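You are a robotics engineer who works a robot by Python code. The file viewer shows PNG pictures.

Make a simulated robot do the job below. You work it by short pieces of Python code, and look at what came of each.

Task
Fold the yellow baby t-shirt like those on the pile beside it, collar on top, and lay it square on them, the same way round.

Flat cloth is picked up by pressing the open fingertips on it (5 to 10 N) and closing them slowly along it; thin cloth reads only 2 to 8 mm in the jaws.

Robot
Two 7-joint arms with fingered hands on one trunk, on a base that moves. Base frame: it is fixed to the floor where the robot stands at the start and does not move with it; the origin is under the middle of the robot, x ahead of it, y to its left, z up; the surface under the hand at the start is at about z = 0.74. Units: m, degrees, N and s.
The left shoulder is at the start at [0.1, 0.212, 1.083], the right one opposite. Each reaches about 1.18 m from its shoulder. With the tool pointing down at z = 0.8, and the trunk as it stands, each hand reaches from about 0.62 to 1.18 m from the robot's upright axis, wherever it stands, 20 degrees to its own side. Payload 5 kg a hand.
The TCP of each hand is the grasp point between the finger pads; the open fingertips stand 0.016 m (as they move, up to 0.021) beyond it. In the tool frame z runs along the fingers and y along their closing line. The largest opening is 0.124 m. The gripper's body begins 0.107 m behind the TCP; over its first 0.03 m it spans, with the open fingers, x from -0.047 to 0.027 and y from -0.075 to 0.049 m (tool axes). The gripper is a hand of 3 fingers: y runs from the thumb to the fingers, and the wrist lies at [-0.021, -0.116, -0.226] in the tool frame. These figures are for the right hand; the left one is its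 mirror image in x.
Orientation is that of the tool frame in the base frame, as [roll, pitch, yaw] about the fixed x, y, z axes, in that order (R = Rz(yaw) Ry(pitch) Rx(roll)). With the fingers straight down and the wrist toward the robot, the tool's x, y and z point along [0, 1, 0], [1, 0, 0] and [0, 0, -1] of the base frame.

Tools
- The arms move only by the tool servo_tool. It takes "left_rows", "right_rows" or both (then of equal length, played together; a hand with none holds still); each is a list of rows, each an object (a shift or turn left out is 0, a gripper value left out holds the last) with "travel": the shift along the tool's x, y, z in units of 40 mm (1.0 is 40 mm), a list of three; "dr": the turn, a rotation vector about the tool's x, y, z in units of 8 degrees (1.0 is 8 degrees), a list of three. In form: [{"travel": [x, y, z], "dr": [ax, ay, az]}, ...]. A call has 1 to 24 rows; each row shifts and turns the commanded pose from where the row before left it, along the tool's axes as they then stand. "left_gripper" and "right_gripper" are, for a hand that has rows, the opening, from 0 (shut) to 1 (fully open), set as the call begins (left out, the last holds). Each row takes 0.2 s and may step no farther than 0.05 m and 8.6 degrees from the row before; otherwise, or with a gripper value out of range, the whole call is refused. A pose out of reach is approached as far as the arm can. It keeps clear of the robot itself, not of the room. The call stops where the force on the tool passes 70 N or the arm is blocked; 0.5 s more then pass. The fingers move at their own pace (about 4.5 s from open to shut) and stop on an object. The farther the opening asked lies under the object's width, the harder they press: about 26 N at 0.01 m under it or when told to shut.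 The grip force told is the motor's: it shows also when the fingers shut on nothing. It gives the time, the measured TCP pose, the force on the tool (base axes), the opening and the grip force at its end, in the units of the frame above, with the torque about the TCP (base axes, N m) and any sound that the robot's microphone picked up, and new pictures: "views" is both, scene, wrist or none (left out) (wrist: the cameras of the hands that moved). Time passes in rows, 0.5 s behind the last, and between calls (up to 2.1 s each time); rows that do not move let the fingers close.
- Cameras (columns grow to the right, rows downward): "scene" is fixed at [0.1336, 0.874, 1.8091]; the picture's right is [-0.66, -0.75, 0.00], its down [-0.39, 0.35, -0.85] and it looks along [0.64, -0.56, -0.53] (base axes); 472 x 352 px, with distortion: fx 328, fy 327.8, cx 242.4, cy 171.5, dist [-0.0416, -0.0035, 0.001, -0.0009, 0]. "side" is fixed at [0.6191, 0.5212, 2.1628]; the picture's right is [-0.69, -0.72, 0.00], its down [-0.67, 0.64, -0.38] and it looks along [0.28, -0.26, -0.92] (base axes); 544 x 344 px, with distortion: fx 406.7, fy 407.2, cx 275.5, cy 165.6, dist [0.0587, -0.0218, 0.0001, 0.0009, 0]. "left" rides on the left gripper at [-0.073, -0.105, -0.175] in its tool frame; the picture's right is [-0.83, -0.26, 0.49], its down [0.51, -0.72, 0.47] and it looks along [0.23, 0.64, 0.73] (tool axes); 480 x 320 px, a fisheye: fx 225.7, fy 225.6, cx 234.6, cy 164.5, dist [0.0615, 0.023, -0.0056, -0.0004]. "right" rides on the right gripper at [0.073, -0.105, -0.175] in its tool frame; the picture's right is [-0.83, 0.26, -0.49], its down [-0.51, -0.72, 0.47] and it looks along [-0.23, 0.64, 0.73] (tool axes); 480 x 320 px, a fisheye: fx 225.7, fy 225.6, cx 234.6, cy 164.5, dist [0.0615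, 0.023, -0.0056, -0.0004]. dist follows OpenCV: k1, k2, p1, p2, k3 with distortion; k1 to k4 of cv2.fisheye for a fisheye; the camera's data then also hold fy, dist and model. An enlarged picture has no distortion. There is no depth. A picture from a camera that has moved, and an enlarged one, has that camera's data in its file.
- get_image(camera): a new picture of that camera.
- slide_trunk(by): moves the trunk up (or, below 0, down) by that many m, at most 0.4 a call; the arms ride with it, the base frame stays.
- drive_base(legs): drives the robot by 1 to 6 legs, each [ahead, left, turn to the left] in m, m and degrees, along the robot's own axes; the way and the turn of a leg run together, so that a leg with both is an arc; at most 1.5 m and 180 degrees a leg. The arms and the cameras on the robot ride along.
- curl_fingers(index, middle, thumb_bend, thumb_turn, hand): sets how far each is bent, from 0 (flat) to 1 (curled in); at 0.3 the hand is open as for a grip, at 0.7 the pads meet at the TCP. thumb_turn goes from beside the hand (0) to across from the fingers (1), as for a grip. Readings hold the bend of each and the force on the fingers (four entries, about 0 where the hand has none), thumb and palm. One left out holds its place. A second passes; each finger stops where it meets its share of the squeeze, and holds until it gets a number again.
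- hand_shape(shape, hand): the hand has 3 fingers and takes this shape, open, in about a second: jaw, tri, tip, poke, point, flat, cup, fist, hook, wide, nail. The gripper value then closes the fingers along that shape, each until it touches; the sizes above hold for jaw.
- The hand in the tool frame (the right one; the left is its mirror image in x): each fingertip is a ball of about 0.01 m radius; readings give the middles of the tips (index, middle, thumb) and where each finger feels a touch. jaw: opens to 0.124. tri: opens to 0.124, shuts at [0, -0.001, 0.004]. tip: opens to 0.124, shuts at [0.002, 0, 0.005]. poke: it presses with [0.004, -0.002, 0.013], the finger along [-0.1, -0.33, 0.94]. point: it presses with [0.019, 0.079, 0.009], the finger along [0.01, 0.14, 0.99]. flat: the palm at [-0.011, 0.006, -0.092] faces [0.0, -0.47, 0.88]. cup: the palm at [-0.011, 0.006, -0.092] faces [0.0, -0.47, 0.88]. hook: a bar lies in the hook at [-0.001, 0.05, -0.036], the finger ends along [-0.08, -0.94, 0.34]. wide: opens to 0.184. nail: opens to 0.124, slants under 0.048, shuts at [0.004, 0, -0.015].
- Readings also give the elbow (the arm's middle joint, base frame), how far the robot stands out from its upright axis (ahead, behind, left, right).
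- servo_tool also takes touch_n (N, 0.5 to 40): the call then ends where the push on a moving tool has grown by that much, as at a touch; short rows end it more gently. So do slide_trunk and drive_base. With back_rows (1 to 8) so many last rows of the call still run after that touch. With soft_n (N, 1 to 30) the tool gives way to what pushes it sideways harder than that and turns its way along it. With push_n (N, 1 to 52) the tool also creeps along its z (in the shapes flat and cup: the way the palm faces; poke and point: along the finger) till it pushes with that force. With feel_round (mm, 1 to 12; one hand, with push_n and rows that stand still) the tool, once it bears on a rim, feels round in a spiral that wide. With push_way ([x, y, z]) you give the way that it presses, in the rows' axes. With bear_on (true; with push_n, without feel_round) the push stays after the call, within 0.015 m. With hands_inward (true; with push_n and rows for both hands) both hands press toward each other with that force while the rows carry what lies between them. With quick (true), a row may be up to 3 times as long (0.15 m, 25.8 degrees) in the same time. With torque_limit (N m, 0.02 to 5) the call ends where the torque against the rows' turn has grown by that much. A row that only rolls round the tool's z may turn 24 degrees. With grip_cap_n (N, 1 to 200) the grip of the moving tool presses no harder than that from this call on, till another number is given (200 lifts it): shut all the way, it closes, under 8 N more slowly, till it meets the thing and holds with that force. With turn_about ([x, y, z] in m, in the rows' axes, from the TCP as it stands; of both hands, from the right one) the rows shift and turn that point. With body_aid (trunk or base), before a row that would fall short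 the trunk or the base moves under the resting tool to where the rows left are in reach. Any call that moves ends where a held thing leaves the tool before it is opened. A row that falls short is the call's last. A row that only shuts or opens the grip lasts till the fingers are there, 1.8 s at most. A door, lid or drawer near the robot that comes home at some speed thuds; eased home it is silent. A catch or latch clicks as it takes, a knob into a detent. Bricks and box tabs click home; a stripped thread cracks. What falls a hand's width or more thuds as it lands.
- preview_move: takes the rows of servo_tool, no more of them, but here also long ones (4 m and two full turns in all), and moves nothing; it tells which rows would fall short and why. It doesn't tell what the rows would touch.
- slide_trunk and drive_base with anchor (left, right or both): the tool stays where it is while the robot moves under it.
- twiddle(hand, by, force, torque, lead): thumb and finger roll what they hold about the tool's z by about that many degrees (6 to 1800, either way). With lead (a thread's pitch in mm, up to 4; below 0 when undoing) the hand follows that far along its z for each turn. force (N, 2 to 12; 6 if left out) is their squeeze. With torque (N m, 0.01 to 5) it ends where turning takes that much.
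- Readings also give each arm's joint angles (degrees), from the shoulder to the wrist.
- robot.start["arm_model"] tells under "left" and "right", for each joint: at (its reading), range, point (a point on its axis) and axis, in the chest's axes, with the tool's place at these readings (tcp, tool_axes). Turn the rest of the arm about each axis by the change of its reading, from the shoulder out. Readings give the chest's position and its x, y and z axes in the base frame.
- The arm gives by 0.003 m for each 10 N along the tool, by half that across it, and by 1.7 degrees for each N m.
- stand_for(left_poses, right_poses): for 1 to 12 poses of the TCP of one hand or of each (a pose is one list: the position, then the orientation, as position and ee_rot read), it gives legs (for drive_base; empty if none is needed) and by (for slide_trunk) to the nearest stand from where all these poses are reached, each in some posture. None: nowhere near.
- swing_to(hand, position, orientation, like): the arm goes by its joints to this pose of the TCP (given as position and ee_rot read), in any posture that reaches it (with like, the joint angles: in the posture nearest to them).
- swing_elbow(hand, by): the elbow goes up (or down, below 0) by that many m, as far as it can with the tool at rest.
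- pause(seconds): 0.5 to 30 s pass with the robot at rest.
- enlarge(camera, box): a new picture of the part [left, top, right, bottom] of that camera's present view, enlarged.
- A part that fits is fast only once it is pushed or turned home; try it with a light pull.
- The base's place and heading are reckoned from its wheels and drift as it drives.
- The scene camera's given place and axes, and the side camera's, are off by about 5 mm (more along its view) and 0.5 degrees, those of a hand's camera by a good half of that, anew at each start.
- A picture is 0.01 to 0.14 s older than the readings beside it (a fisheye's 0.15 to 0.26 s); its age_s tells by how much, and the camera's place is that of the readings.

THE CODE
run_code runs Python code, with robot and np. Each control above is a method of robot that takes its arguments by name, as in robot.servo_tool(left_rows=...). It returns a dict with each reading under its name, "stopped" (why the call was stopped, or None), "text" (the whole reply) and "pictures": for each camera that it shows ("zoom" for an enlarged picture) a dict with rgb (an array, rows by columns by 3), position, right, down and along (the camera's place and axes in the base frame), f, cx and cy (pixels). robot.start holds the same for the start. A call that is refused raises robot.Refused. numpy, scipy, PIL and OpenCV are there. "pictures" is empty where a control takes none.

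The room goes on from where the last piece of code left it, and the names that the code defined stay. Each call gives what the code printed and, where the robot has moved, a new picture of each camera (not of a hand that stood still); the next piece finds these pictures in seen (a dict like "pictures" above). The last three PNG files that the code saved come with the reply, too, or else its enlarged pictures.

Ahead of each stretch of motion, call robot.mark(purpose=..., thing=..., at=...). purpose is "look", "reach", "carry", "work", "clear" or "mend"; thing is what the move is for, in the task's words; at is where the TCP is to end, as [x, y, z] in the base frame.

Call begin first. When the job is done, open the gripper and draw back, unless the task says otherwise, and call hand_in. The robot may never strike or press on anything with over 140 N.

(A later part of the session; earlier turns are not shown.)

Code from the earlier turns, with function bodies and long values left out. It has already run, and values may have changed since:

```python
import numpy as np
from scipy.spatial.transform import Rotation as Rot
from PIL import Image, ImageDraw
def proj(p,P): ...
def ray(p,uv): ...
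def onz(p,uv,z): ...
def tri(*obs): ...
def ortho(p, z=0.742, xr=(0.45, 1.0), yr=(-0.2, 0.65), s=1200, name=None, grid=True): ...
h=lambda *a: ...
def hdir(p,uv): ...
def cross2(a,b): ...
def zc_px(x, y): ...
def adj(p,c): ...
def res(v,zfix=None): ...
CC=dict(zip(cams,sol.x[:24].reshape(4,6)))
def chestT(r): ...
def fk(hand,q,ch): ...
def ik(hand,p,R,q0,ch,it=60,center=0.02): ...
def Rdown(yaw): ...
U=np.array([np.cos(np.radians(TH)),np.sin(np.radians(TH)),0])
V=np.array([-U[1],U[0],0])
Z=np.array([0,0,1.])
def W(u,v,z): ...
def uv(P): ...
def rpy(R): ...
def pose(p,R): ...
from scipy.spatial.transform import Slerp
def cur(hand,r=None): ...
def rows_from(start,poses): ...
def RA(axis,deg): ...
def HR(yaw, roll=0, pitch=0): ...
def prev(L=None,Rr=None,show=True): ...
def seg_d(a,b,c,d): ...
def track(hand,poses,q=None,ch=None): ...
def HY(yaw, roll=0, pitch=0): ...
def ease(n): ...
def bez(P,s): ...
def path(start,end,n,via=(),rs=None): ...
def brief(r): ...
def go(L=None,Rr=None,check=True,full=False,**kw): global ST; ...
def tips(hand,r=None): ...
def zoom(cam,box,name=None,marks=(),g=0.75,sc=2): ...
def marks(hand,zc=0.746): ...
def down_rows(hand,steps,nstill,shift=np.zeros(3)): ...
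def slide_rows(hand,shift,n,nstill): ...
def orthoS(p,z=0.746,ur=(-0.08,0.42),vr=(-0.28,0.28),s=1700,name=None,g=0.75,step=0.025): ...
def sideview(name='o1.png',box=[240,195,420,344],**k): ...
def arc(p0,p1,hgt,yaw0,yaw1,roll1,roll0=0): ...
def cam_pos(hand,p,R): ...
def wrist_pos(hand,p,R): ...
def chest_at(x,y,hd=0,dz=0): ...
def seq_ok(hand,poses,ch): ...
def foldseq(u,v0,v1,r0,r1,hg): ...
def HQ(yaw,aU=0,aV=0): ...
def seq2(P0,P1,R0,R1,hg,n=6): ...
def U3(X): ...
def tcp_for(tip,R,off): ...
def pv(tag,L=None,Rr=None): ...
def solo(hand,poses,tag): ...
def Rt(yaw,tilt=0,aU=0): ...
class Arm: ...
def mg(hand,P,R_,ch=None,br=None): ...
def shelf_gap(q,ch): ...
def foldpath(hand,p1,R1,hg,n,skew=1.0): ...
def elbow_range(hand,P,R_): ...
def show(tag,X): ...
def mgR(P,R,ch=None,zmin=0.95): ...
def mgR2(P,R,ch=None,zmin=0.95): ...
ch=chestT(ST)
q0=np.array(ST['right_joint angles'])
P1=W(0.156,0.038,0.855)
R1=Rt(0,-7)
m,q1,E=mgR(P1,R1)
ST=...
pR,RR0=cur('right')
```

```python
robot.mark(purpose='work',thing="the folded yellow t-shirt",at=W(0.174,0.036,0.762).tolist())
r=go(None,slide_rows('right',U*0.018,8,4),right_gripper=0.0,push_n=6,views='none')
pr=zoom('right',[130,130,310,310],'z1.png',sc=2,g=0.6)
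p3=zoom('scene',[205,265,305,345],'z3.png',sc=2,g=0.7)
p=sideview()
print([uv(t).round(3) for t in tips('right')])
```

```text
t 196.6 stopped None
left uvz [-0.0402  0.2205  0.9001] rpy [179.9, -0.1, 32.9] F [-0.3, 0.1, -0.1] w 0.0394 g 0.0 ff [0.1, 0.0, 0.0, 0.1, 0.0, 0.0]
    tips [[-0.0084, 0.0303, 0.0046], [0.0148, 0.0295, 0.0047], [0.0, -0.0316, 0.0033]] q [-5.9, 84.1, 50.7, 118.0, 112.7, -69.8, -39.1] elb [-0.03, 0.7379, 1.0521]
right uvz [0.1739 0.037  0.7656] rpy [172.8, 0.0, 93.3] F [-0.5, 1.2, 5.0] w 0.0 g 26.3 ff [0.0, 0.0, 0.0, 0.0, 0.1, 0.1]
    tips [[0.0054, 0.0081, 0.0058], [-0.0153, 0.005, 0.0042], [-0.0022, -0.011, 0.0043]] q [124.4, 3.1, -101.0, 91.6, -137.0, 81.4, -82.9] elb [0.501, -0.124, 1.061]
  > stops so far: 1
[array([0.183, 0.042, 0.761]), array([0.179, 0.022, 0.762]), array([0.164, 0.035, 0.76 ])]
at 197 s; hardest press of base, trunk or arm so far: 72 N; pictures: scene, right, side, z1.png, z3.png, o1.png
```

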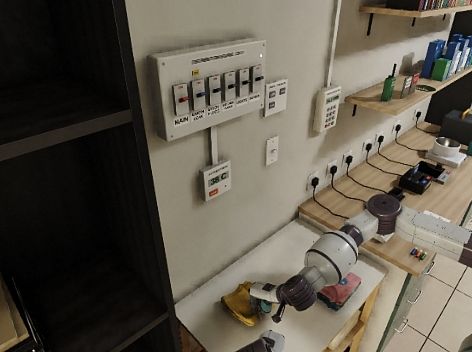

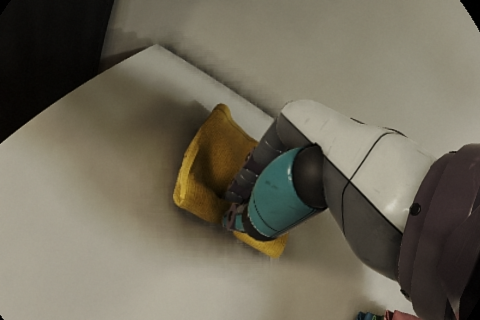

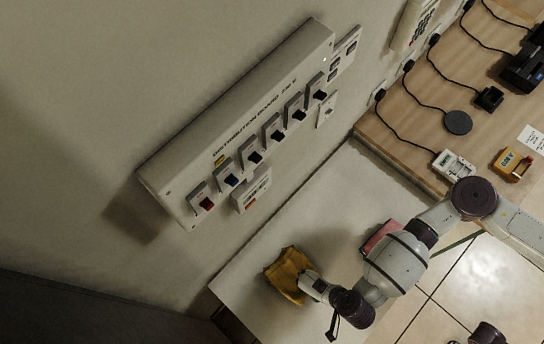

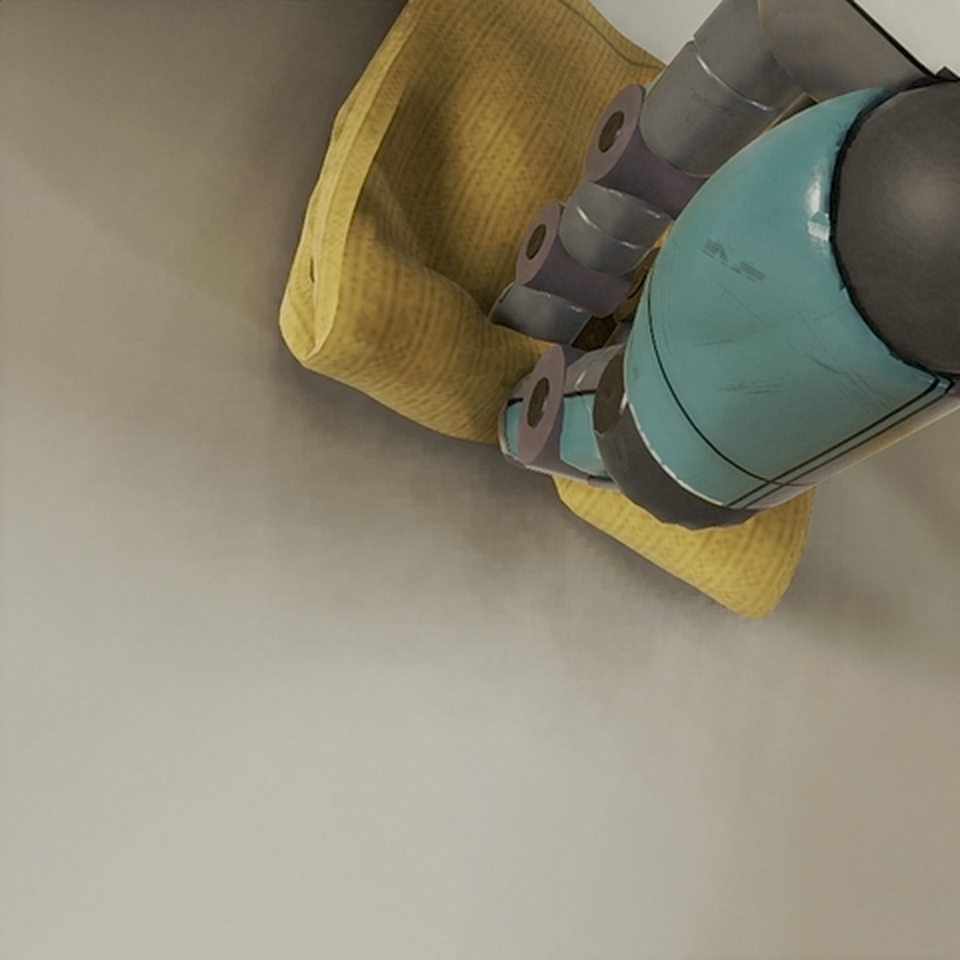

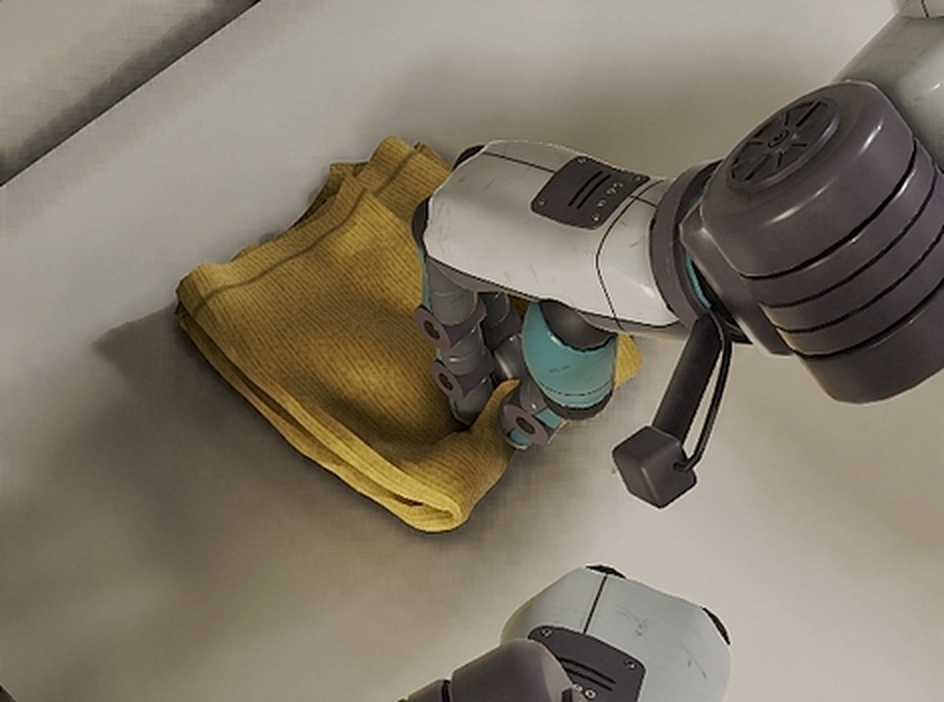

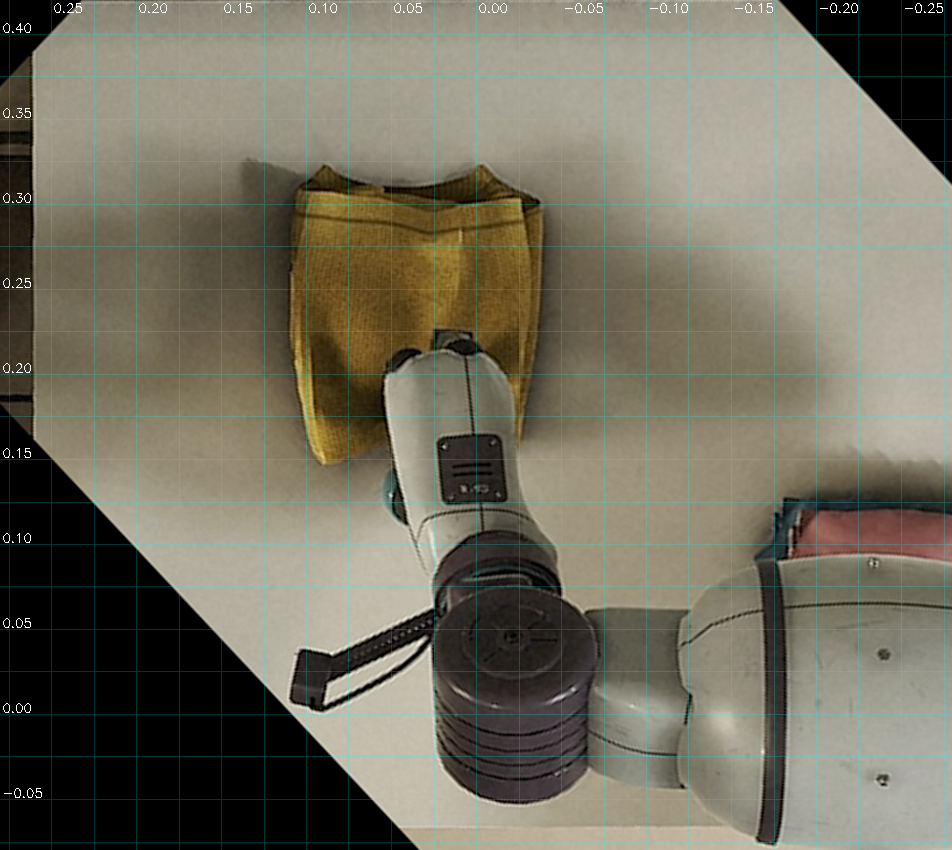

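```python
pR,RR0=cur('right')
PE=W(0.05,-0.075,0.945);RE=Rt(-90,12)
sl=Slerp([0,1],Rot.from_matrix([RR0,RE]))
N=24;Rr=[]
def sm(x):
    x=np.clip(x,0,1);return 0.6*0.5*(1-np.cos(np.pi*x))+0.4*x
for i in range(1,N+1):
    kz=sm(i/12);kh=sm((i-8)/16)
    p_=pR+U*0.03*np.sin(np.pi*min(1,i/20))+(PE-pR)*np.array([kh,kh,kz])
    Rr.append((p_,sl(sm((i-8)/16)).as_matrix()))
print([(uv(a[0]).round(3).tolist(),mgR(*a)[0]) for a in Rr])
robot.mark(purpose='carry',thing="the folded yellow t-shirt",at=W(0.045,-0.32,0.825).tolist())
r=go(None,Rr,views='none')
pl=zoom('left',[150,0,330,150],'z2.png',sc=2,g=0.7)
pr=zoom('right',[60,60,340,320],'z1.png',sc=2,g=0.6)
p3=zoom('scene',[230,200,390,330],'z3.png',sc=2,g=0.7)
```

```text
[([0.179, 0.037, 0.773], 26), ([0.183, 0.037, 0.785], 27), ([0.187, 0.037, 0.799], 27), ([0.192, 0.037, 0.816], 27), ([0.195, 0.037, 0.835], 27), ([0.198, 0.037, 0.855], 27), ([0.201, 0.037, 0.875], 27), ([0.202, 0.037, 0.894], 27), ([0.2, 0.034, 0.911], 27), ([0.195, 0.029, 0.926], 26), ([0.188, 0.023, 0.937], 26), ([0.179, 0.016, 0.945], 25), ([0.169, 0.008, 0.945], 24), ([0.157, -0.001, 0.945], 22), ([0.143, -0.01, 0.945], 20), ([0.13, -0.019, 0.945], 19), ([0.115, -0.028, 0.945], 18), ([0.101, -0.037, 0.945], 17), ([0.087, -0.046, 0.945], 16), ([0.073, -0.054, 0.945], 16), ([0.066, -0.061, 0.945], 15), ([0.059, -0.067, 0.945], 16), ([0.054, -0.072, 0.945], 16), ([0.05, -0.075, 0.945], 16)]
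t 202.2 stopped None
left uvz [-0.0398  0.2206  0.8997] rpy [179.9, 0.0, 32.9] F [-0.2, 0.1, -0.2] w 0.0394 g 0.1 ff [0.1, 0.0, 0.1, 0.1, 0.0, 0.1]
    tips [[-0.0084, 0.0303, 0.0046], [0.0148, 0.0295, 0.0047], [0.0, -0.0316, 0.0033]] q [-5.9, 84.1, 50.6, 118.0, 112.7, -69.7, -39.1] elb [-0.0299, 0.738, 1.0532]
right uvz [ 0.0503 -0.0754  0.942 ] rpy [-168.1, -0.2, 3.1] F [-0.1, 0.3, -0.8] w 0.0 g 25.8 ff [0.0, 0.0, 0.0, 0.0, 0.0, 0.1]
    tips [[0.0072, 0.0071, 0.0059], [-0.0165, 0.0053, 0.0048], [-0.0026, -0.011, 0.0037]] q [148.7, 5.7, -102.5, 95.0, -70.5, 103.7, -4.9] elb [0.4689, -0.1481, 1.26]
  > stops so far: 1
at 203 s; hardest press of base, trunk or arm so far: 72 N; pictures: scene, right, side, z2.png, z1.png, z3.png
```

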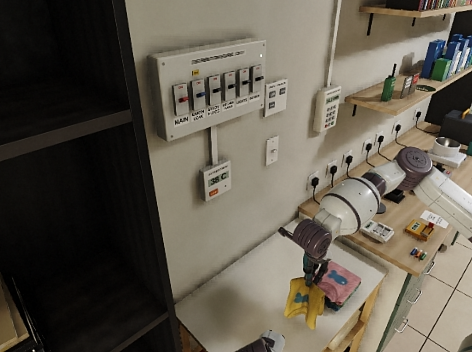

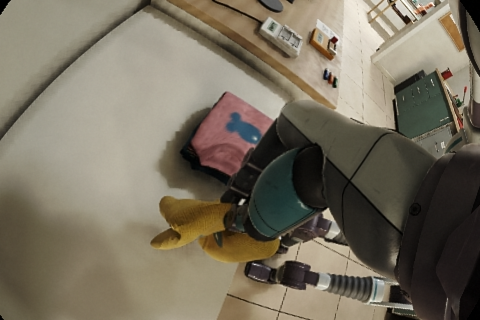

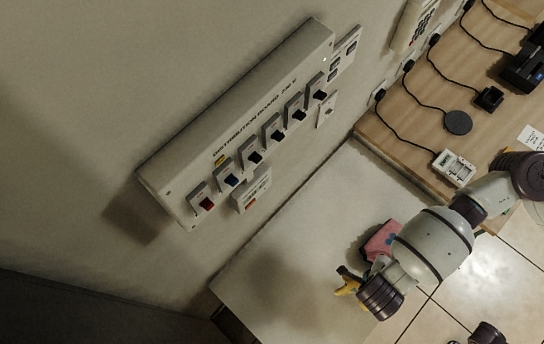

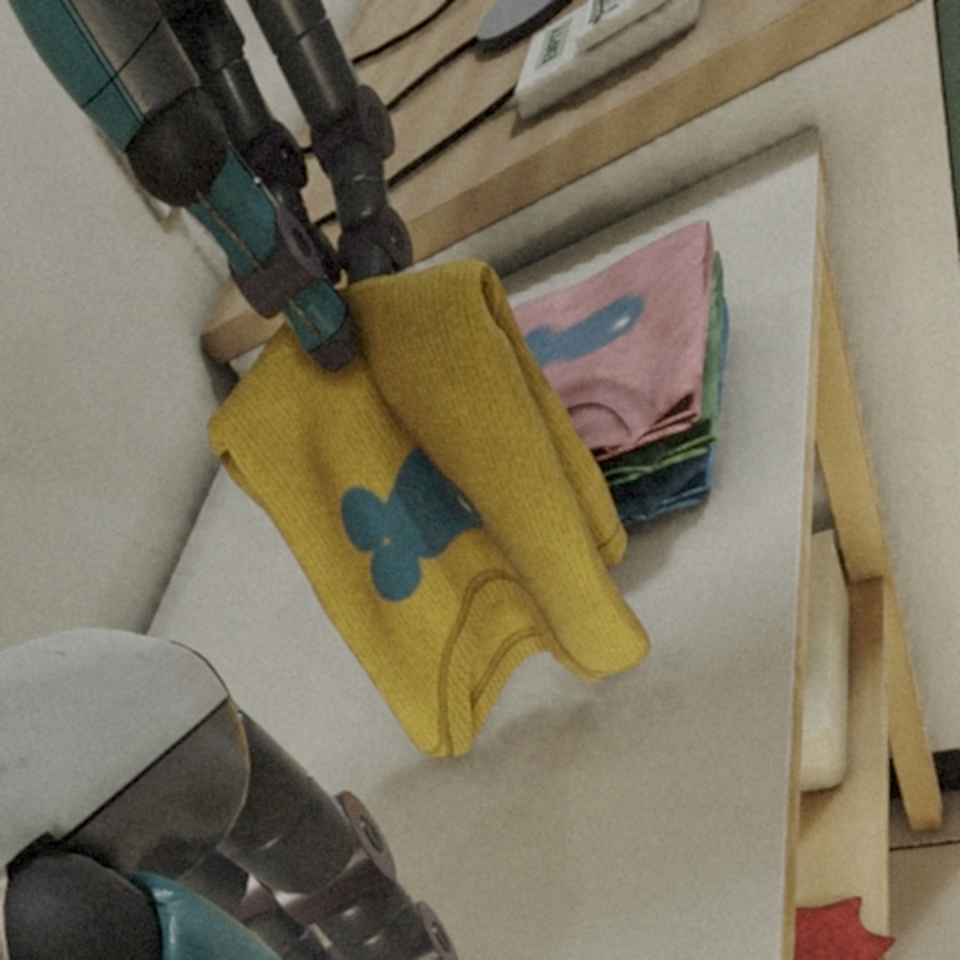

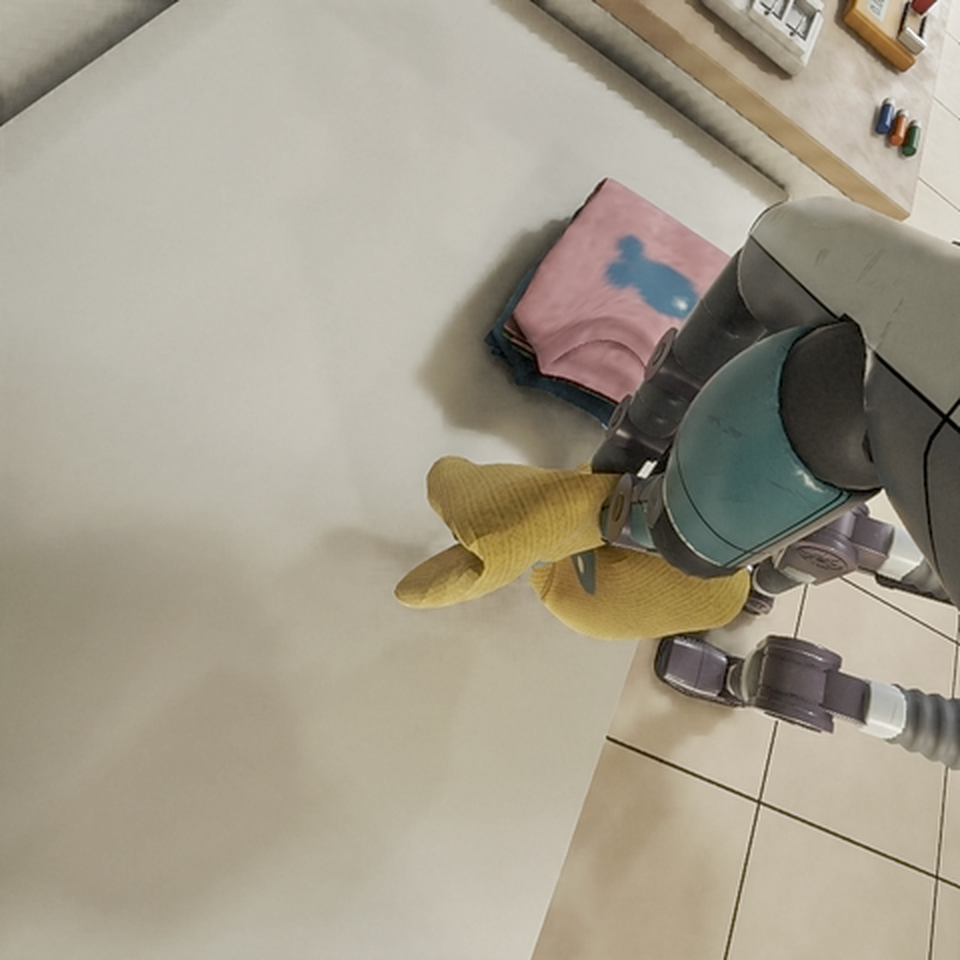

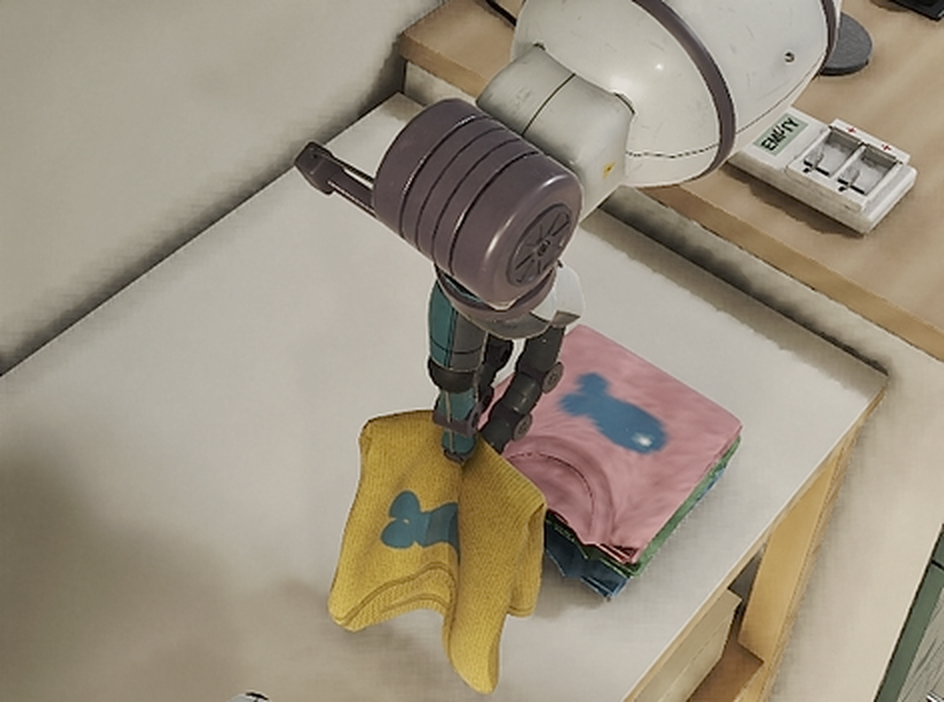

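```python
ps=adj(p3,CC['scene'])
show('near shoulder tip',tri((pl,h(648,655)),(ps,h(490,690))))
show('far shoulder',tri((pl,h(430,752)),(ps,h(332,618))))
show('hem near corner',tri((pl,h(620,565)),(ps,h(530,615))))
show('fold far corner',tri((pl,h(210,435)),(ps,h(365,425))))
show('fold near corner',tri((pl,h(485,265)),(ps,h(543,497))))
show('neck',tri((pl,h(495,572)),(ps,h(438,563))))
# pile, in the right arm's frame
print('pile via right cam')
for nm,px,z in[('far fold corner',(607,179),0.795),('far collar tip',(543,375),0.797),('far shoulder',(512,314),0.797)]:
    print(nm,uv(onz(pr,h(*px),z)).round(3))
show('far fold corner',tri((pr,h(607,179)),(ps,h(578,324))))
show('near fold corner',tri((pl,h(708,221)),(ps,h(742,422))))
for P in[(0.581,0.136),(0.495,0.132),(0.617,0.113),(0.469,0.110),(0.616,-0.027),(0.481,-0.038)]:print(uv([*P,0.797]).round(3))
pq=zoom('side',[310,235,410,335],'z1.png',sc=2,g=0.7)
pl2=zoom('left',[200,30,290,130],'z2.png',sc=2,g=0.6)
```

```text
near shoulder tip [-0.0213 -0.0269  0.7955] [0.0027, 0.0027]
far shoulder [0.0794 0.003  0.7954] [0.0043, 0.0043]
hem near corner [-0.0057 -0.0873  0.7966] [0.0007, 0.0007]
fold far corner [ 0.0907 -0.0262  0.946 ] [0.0045, 0.0045]
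fold near corner [-0.0146 -0.0617  0.942 ] [0.0033, 0.0033]
neck [ 0.0388 -0.0534  0.8351] [0.0065, 0.0065]
pile via right cam
far fold corner [ 0.107 -0.335  0.795]
far collar tip [ 0.081 -0.164  0.797]
far shoulder [ 0.117 -0.19   0.797]
far fold corner [ 0.1081 -0.3188  0.8084] [0.0025, 0.0025]
near fold corner [-0.0304 -0.3172  0.8117] [0.0024, 0.0024]
[ 0.085 -0.162  0.797]
[-0.001 -0.162  0.797]
[ 0.12  -0.187  0.797]
[-0.028 -0.182  0.797]
[ 0.111 -0.327  0.797]
[-0.024 -0.331  0.797]
at 204 s; hardest press of base, trunk or arm so far: 72 N; pictures: z1.png, z2.png
```

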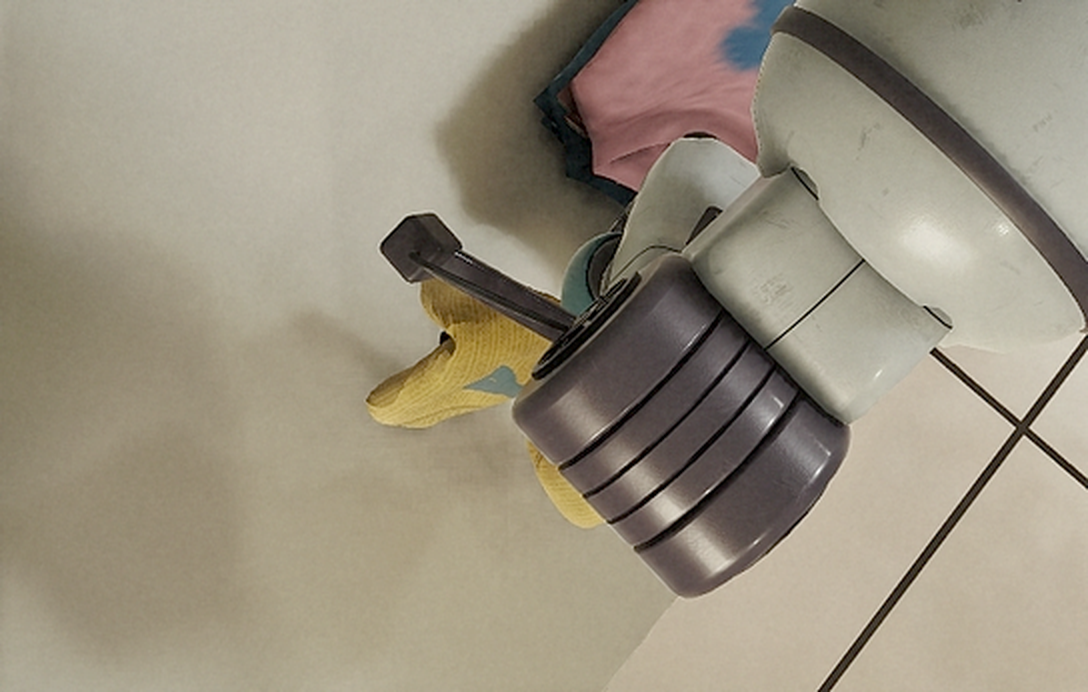

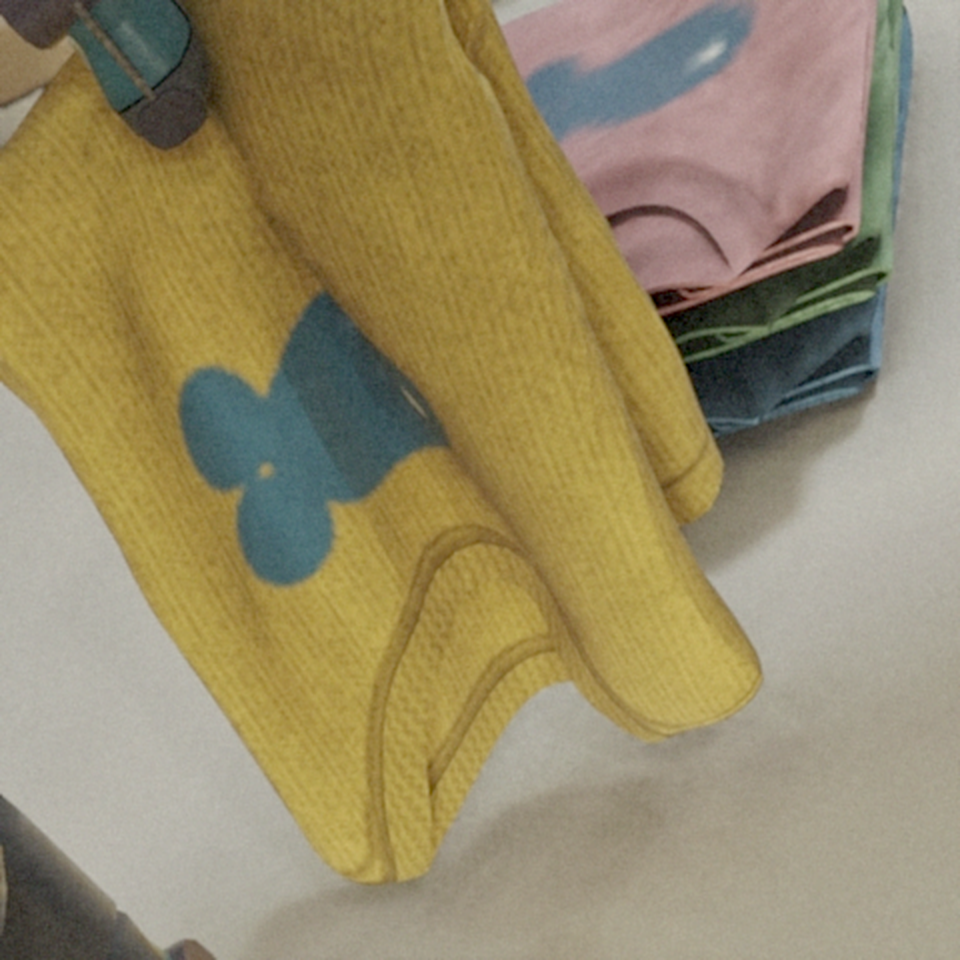

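```python
from scipy.interpolate import CubicSpline
pR,RR0=cur('right');a0=uv(pR)
K=np.array([a0,[0.047,-0.13,0.924],[0.045,-0.20,0.918],[0.044,-0.25,0.90],[0.044,-0.29,0.868],[0.044,-0.315,0.842],[0.044,-0.330,0.829]])
d=np.r_[0,np.cumsum(np.linalg.norm(np.diff(K,axis=0),axis=1))];cs=CubicSpline(d/d[-1],K)
Rr=[]
for s in ease(24):
    yaw=-90-9*min(1,s/0.35)+4*max(0,(s-0.6)/0.4);tl=12+33*np.clip((s-0.25)/0.75,0,1)
    Rr.append((W(*cs(s)),Rt(yaw,tl)))
print([(uv(a[0]).round(3).tolist(),mgR(*a)[0]) for a in Rr])
r=go(None,Rr,views='none')
pl=zoom('left',[200,0,330,110],'z2.png',sc=2,g=0.7)
pr=zoom('right',[60,60,340,320],'z1.png',sc=2,g=0.6)
p3=zoom('scene',[280,230,390,325],'z3.png',sc=2,g=0.7)
```

```text
[([0.05, -0.079, 0.94], 16), ([0.05, -0.084, 0.937], 16), ([0.049, -0.091, 0.934], 17), ([0.049, -0.1, 0.93], 17), ([0.048, -0.11, 0.927], 17), ([0.047, -0.122, 0.925], 17), ([0.047, -0.136, 0.923], 17), ([0.046, -0.15, 0.922], 17), ([0.046, -0.166, 0.922], 18), ([0.045, -0.182, 0.92], 19), ([0.045, -0.199, 0.918], 20), ([0.045, -0.216, 0.914], 21), ([0.044, -0.232, 0.909], 23), ([0.044, -0.247, 0.901], 24), ([0.044, -0.261, 0.893], 25), ([0.044, -0.274, 0.883], 25), ([0.044, -0.285, 0.873], 24), ([0.044, -0.294, 0.863], 23), ([0.044, -0.303, 0.855], 22), ([0.044, -0.31, 0.847], 22), ([0.044, -0.317, 0.84], 22), ([0.044, -0.322, 0.835], 21), ([0.044, -0.327, 0.831], 21), ([0.044, -0.33, 0.829], 21)]
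t 209.0 stopped None
left uvz [-0.0397  0.2205  0.8998] rpy [179.9, 0.0, 32.9] F [0.0, 0.0, -0.4] w 0.0394 g 0.1 ff [0.1, 0.0, 0.0, 0.0, 0.0, 0.1]
    tips [[-0.0084, 0.0303, 0.0046], [0.0148, 0.0295, 0.0047], [0.0, -0.0316, 0.0033]] q [-5.9, 84.1, 50.6, 118.0, 112.7, -69.7, -39.2] elb [-0.0299, 0.738, 1.0532]
right uvz [ 0.0428 -0.3297  0.8285] rpy [-134.8, 0.3, -2.5] F [-1.4, 0.2, -1.0] w 0.0 g 25.7 ff [0.0, 0.0, 0.0, 0.0, 0.0, 0.1]
    tips [[0.0072, 0.0071, 0.0059], [-0.0165, 0.0053, 0.0048], [-0.0026, -0.011, 0.0037]] q [137.2, 54.4, -104.9, 122.9, -85.2, 73.7, -17.0] elb [0.3483, -0.5131, 1.133]
  > stops so far: 1
at 210 s; hardest press of base, trunk or arm so far: 72 N; pictures: scene, right, side, z2.png, z1.png, z3.png
```

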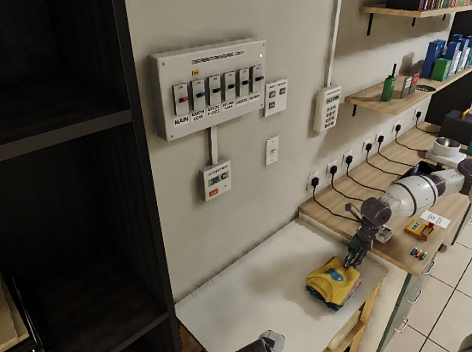

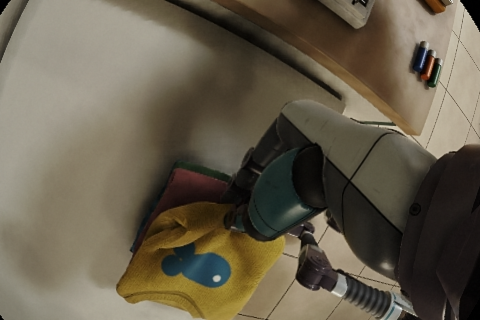

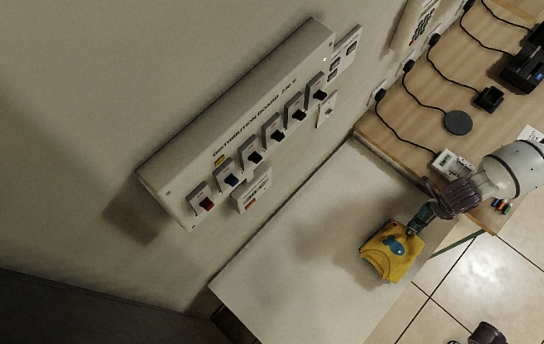

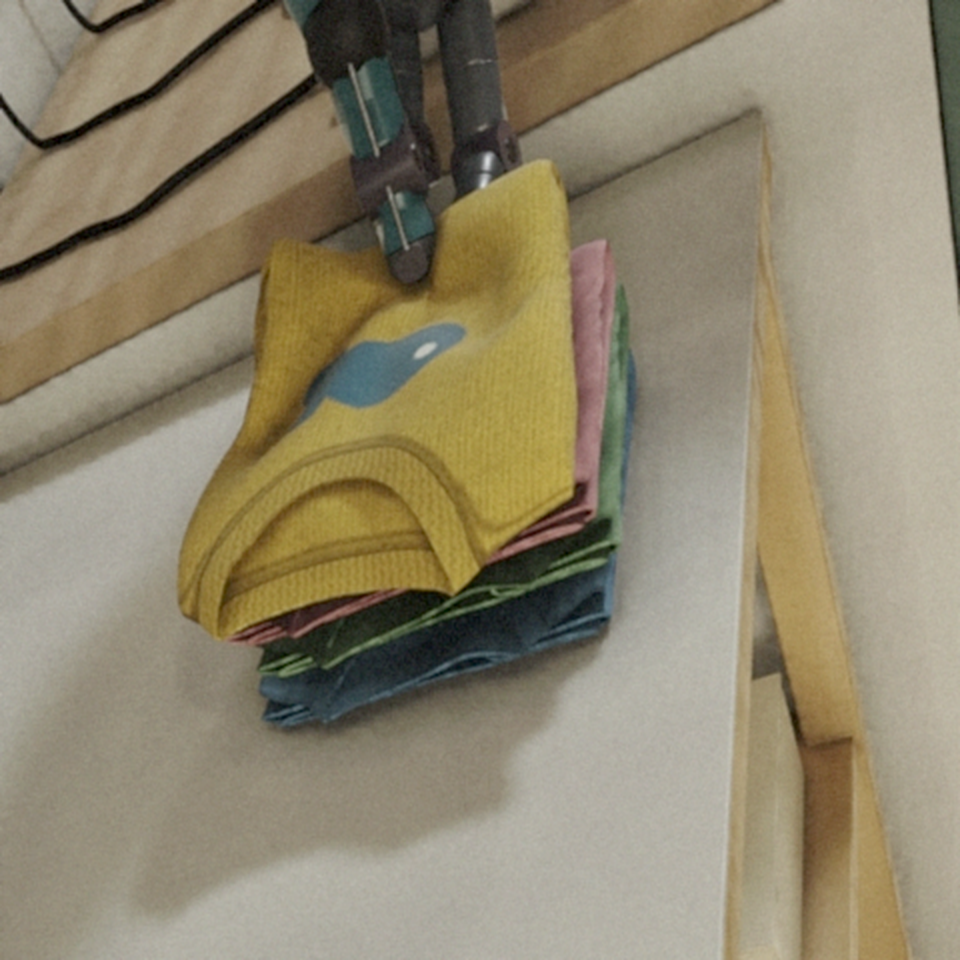

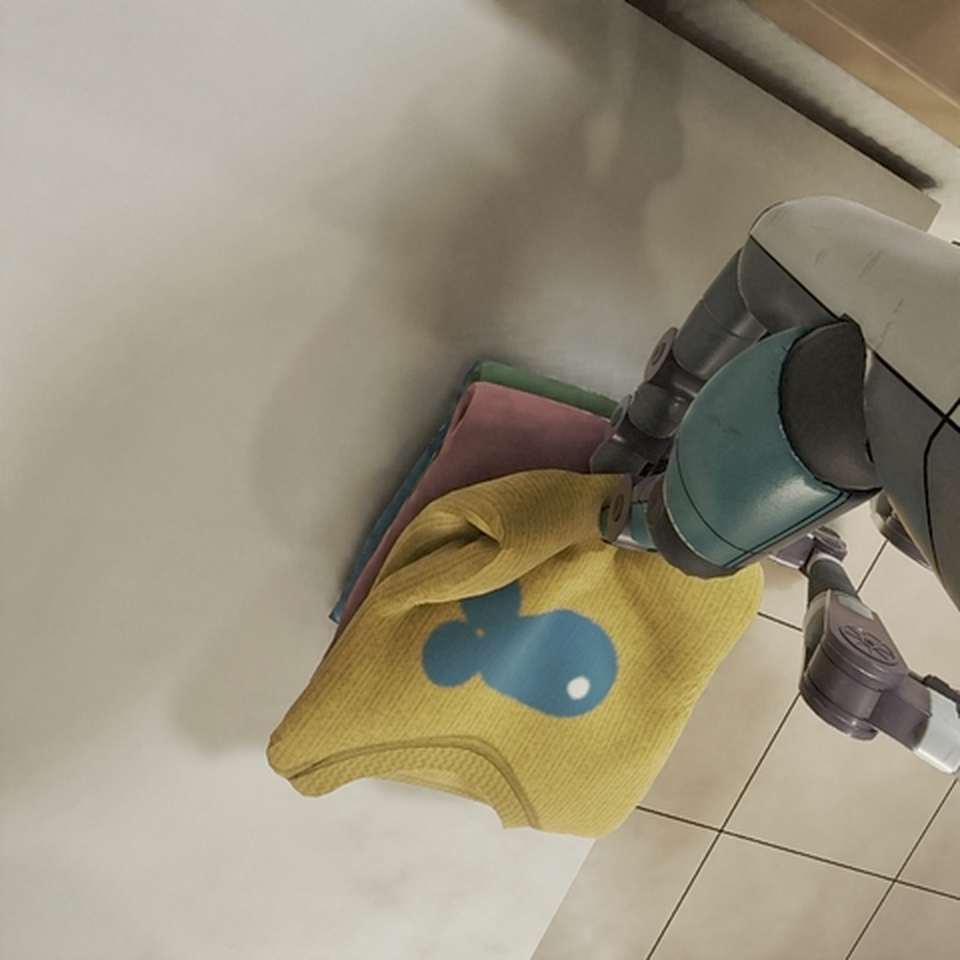

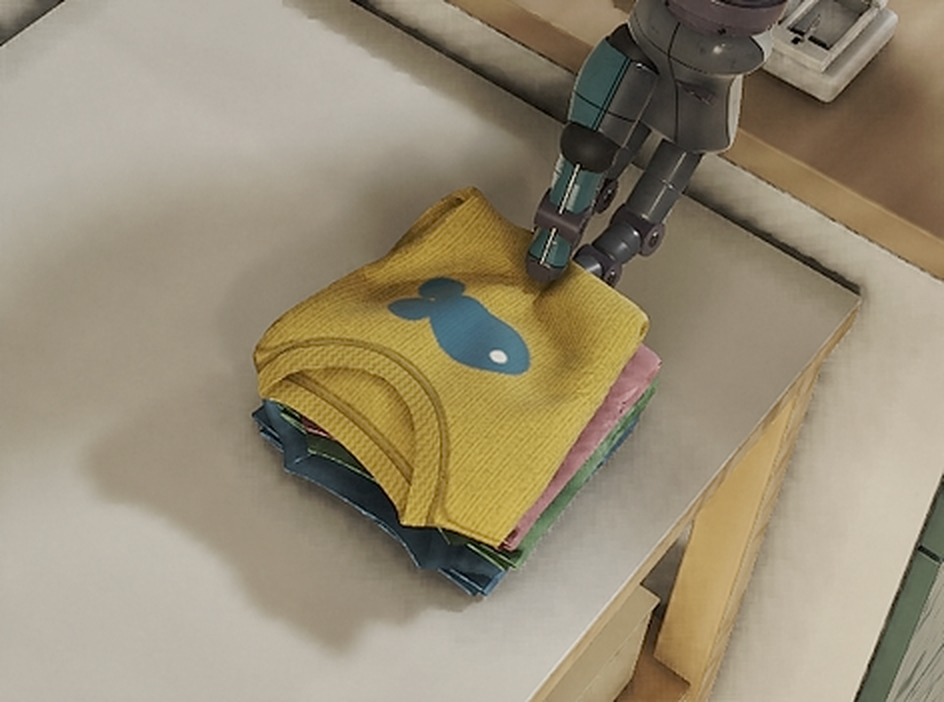

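```python
def pileview(name='o1.png',z=0.81):
    p=adj(robot.enlarge(camera='side',box=[340,200,450,300])['pictures']['zoom'],CC['side'])
    orthoS(p,z=z,ur=(-0.08,0.17),vr=(-0.40,-0.10),s=3200,name=name,g=0.8);return p
pq=pileview()
ps=adj(p3,CC['scene'])
for nm,a,b in[('far collar tip',(218,637),(261,396)),('near collar tip',(452,596),(403,525)),('near shoulder',(573,494),(503,545)),('near fold',(550,162),(648,318)),('far fold',(276,240),(472,186)),('pink near fold',(607,240),(660,362))]:
    show(nm,tri((pl,h(*a)),(ps,h(*b))))
Image.fromarray(pq['rgb']).resize((pq['rgb'].shape[1]*2,pq['rgb'].shape[0]*2),Image.LANCZOS).save('z1.png')
```

```text
far collar tip [ 0.0944 -0.1358  0.8267] [0.0032, 0.0032]
near collar tip [ 0.0061 -0.1301  0.8153] [0.0012, 0.0012]
near shoulder [-0.0354 -0.1505  0.8216] [0.001, 0.001]
near fold [-0.0242 -0.2982  0.8532] [0.0016, 0.0016]
far fold [ 0.0779 -0.2938  0.8741] [0.0041, 0.0041]
pink near fold [-0.0319 -0.3111  0.8157] [0.0018, 0.0018]
at 212 s; hardest press of base, trunk or arm so far: 72 N; pictures: o1.png, z1.png
```

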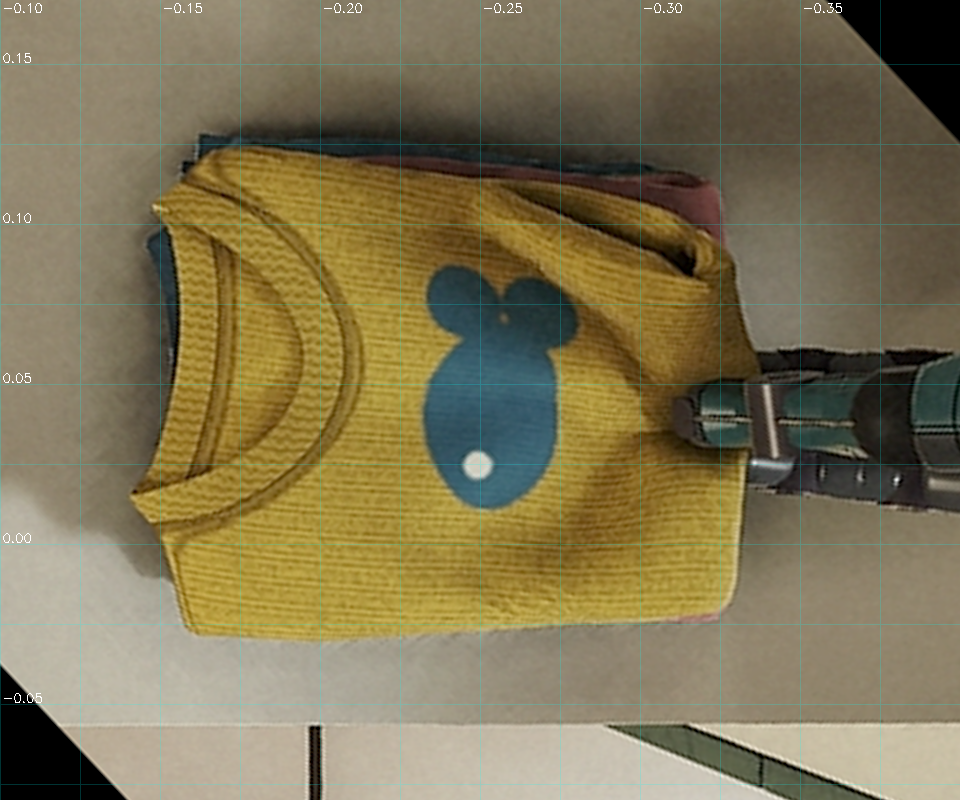

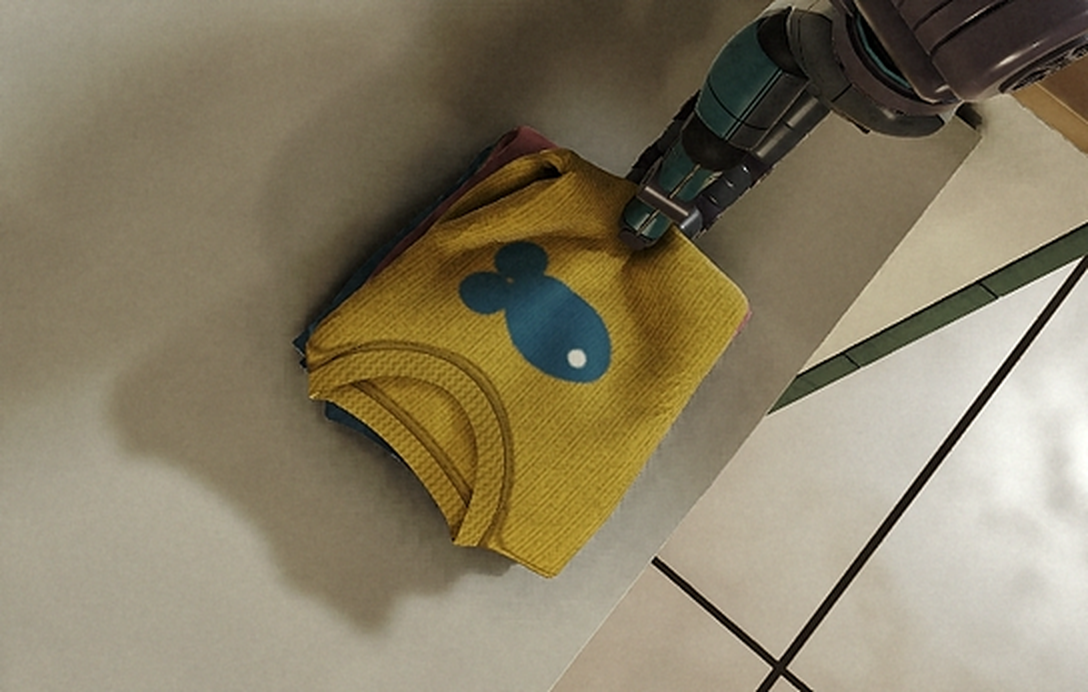

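```python
pR,RR0=cur('right')
r=go(None,path((pR,RR0),(pR-V*0.013-Z*0.005+U*0.001,RR0),4),views='none')
pR,RR0=cur('right')
Rr=[(pR,RR0)]*4+path((pR,RR0),(pR-V*0.045+Z*0.012,Rt(-93,35)),6,via=[pR-V*0.03])
robot.mark(purpose='clear',thing="the folded yellow t-shirt",at=Rr[-1][0].tolist())
r=go(None,Rr,right_gripper=0.3,views='none')
pq=pileview()
pl=zoom('left',[200,0,330,110],'z2.png',sc=2,g=0.7)
p3=zoom('scene',[280,230,390,325],'z3.png',sc=2,g=0.7)
```

```text
t 215.4 stopped None
left uvz [-0.0398  0.2208  0.8996] rpy [179.8, 0.0, 32.9] F [-0.1, 0.2, -0.2] w 0.0394 g 0.1 ff [0.1, 0.0, 0.0, 0.0, 0.1, 0.0]
    tips [[-0.0084, 0.0303, 0.0046], [0.0148, 0.0295, 0.0047], [0.0, -0.0316, 0.0033]] q [-5.9, 84.0, 50.6, 118.0, 112.7, -69.8, -39.2] elb [-0.03, 0.7381, 1.0518]
right uvz [ 0.043  -0.3424  0.8223] rpy [-134.8, 0.3, -2.5] F [-1.3, 0.4, -0.6] w 0.0 g 25.9 ff [0.0, 0.0, 0.0, 0.0, 0.0, 0.1]
    tips [[0.0072, 0.0071, 0.0059], [-0.0165, 0.0053, 0.0048], [-0.0026, -0.011, 0.0037]] q [136.7, 55.8, -105.1, 122.8, -85.7, 73.7, -18.4] elb [0.34, -0.521, 1.129]
  > stops so far: 1
t 218.5 stopped None
left uvz [-0.0397  0.2208  0.8995] rpy [179.9, 0.0, 32.9] F [-0.1, 0.2, -0.3] w 0.0394 g 0.0 ff [0.1, 0.0, 0.1, 0.0, 0.0, 0.1]
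    tips [[-0.0084, 0.0303, 0.0046], [0.0148, 0.0295, 0.0047], [0.0, -0.0316, 0.0033]] q [-5.9, 84.0, 50.7, 118.0, 112.7, -69.8, -39.1] elb [-0.03, 0.7381, 1.0518]
right uvz [ 0.0438 -0.3873  0.8352] rpy [-145.2, 0.0, 0.3] F [-1.2, 0.3, -0.2] w 0.037 g 0.0 ff [0.1, 0.1, 0.1, 0.0, 0.0, 0.0]
    tips [[0.0097, 0.0289, 0.0048], [-0.0167, 0.0281, 0.0057], [-0.0006, -0.0288, 0.0044]] q [141.0, 55.4, -107.2, 122.2, -86.4, 83.4, -21.6] elb [0.3378, -0.519, 1.15]
  > stops so far: 1
at 219 s; hardest press of base, trunk or arm so far: 72 N; pictures: scene, right, side, o1.png, z2.png, z3.png
```

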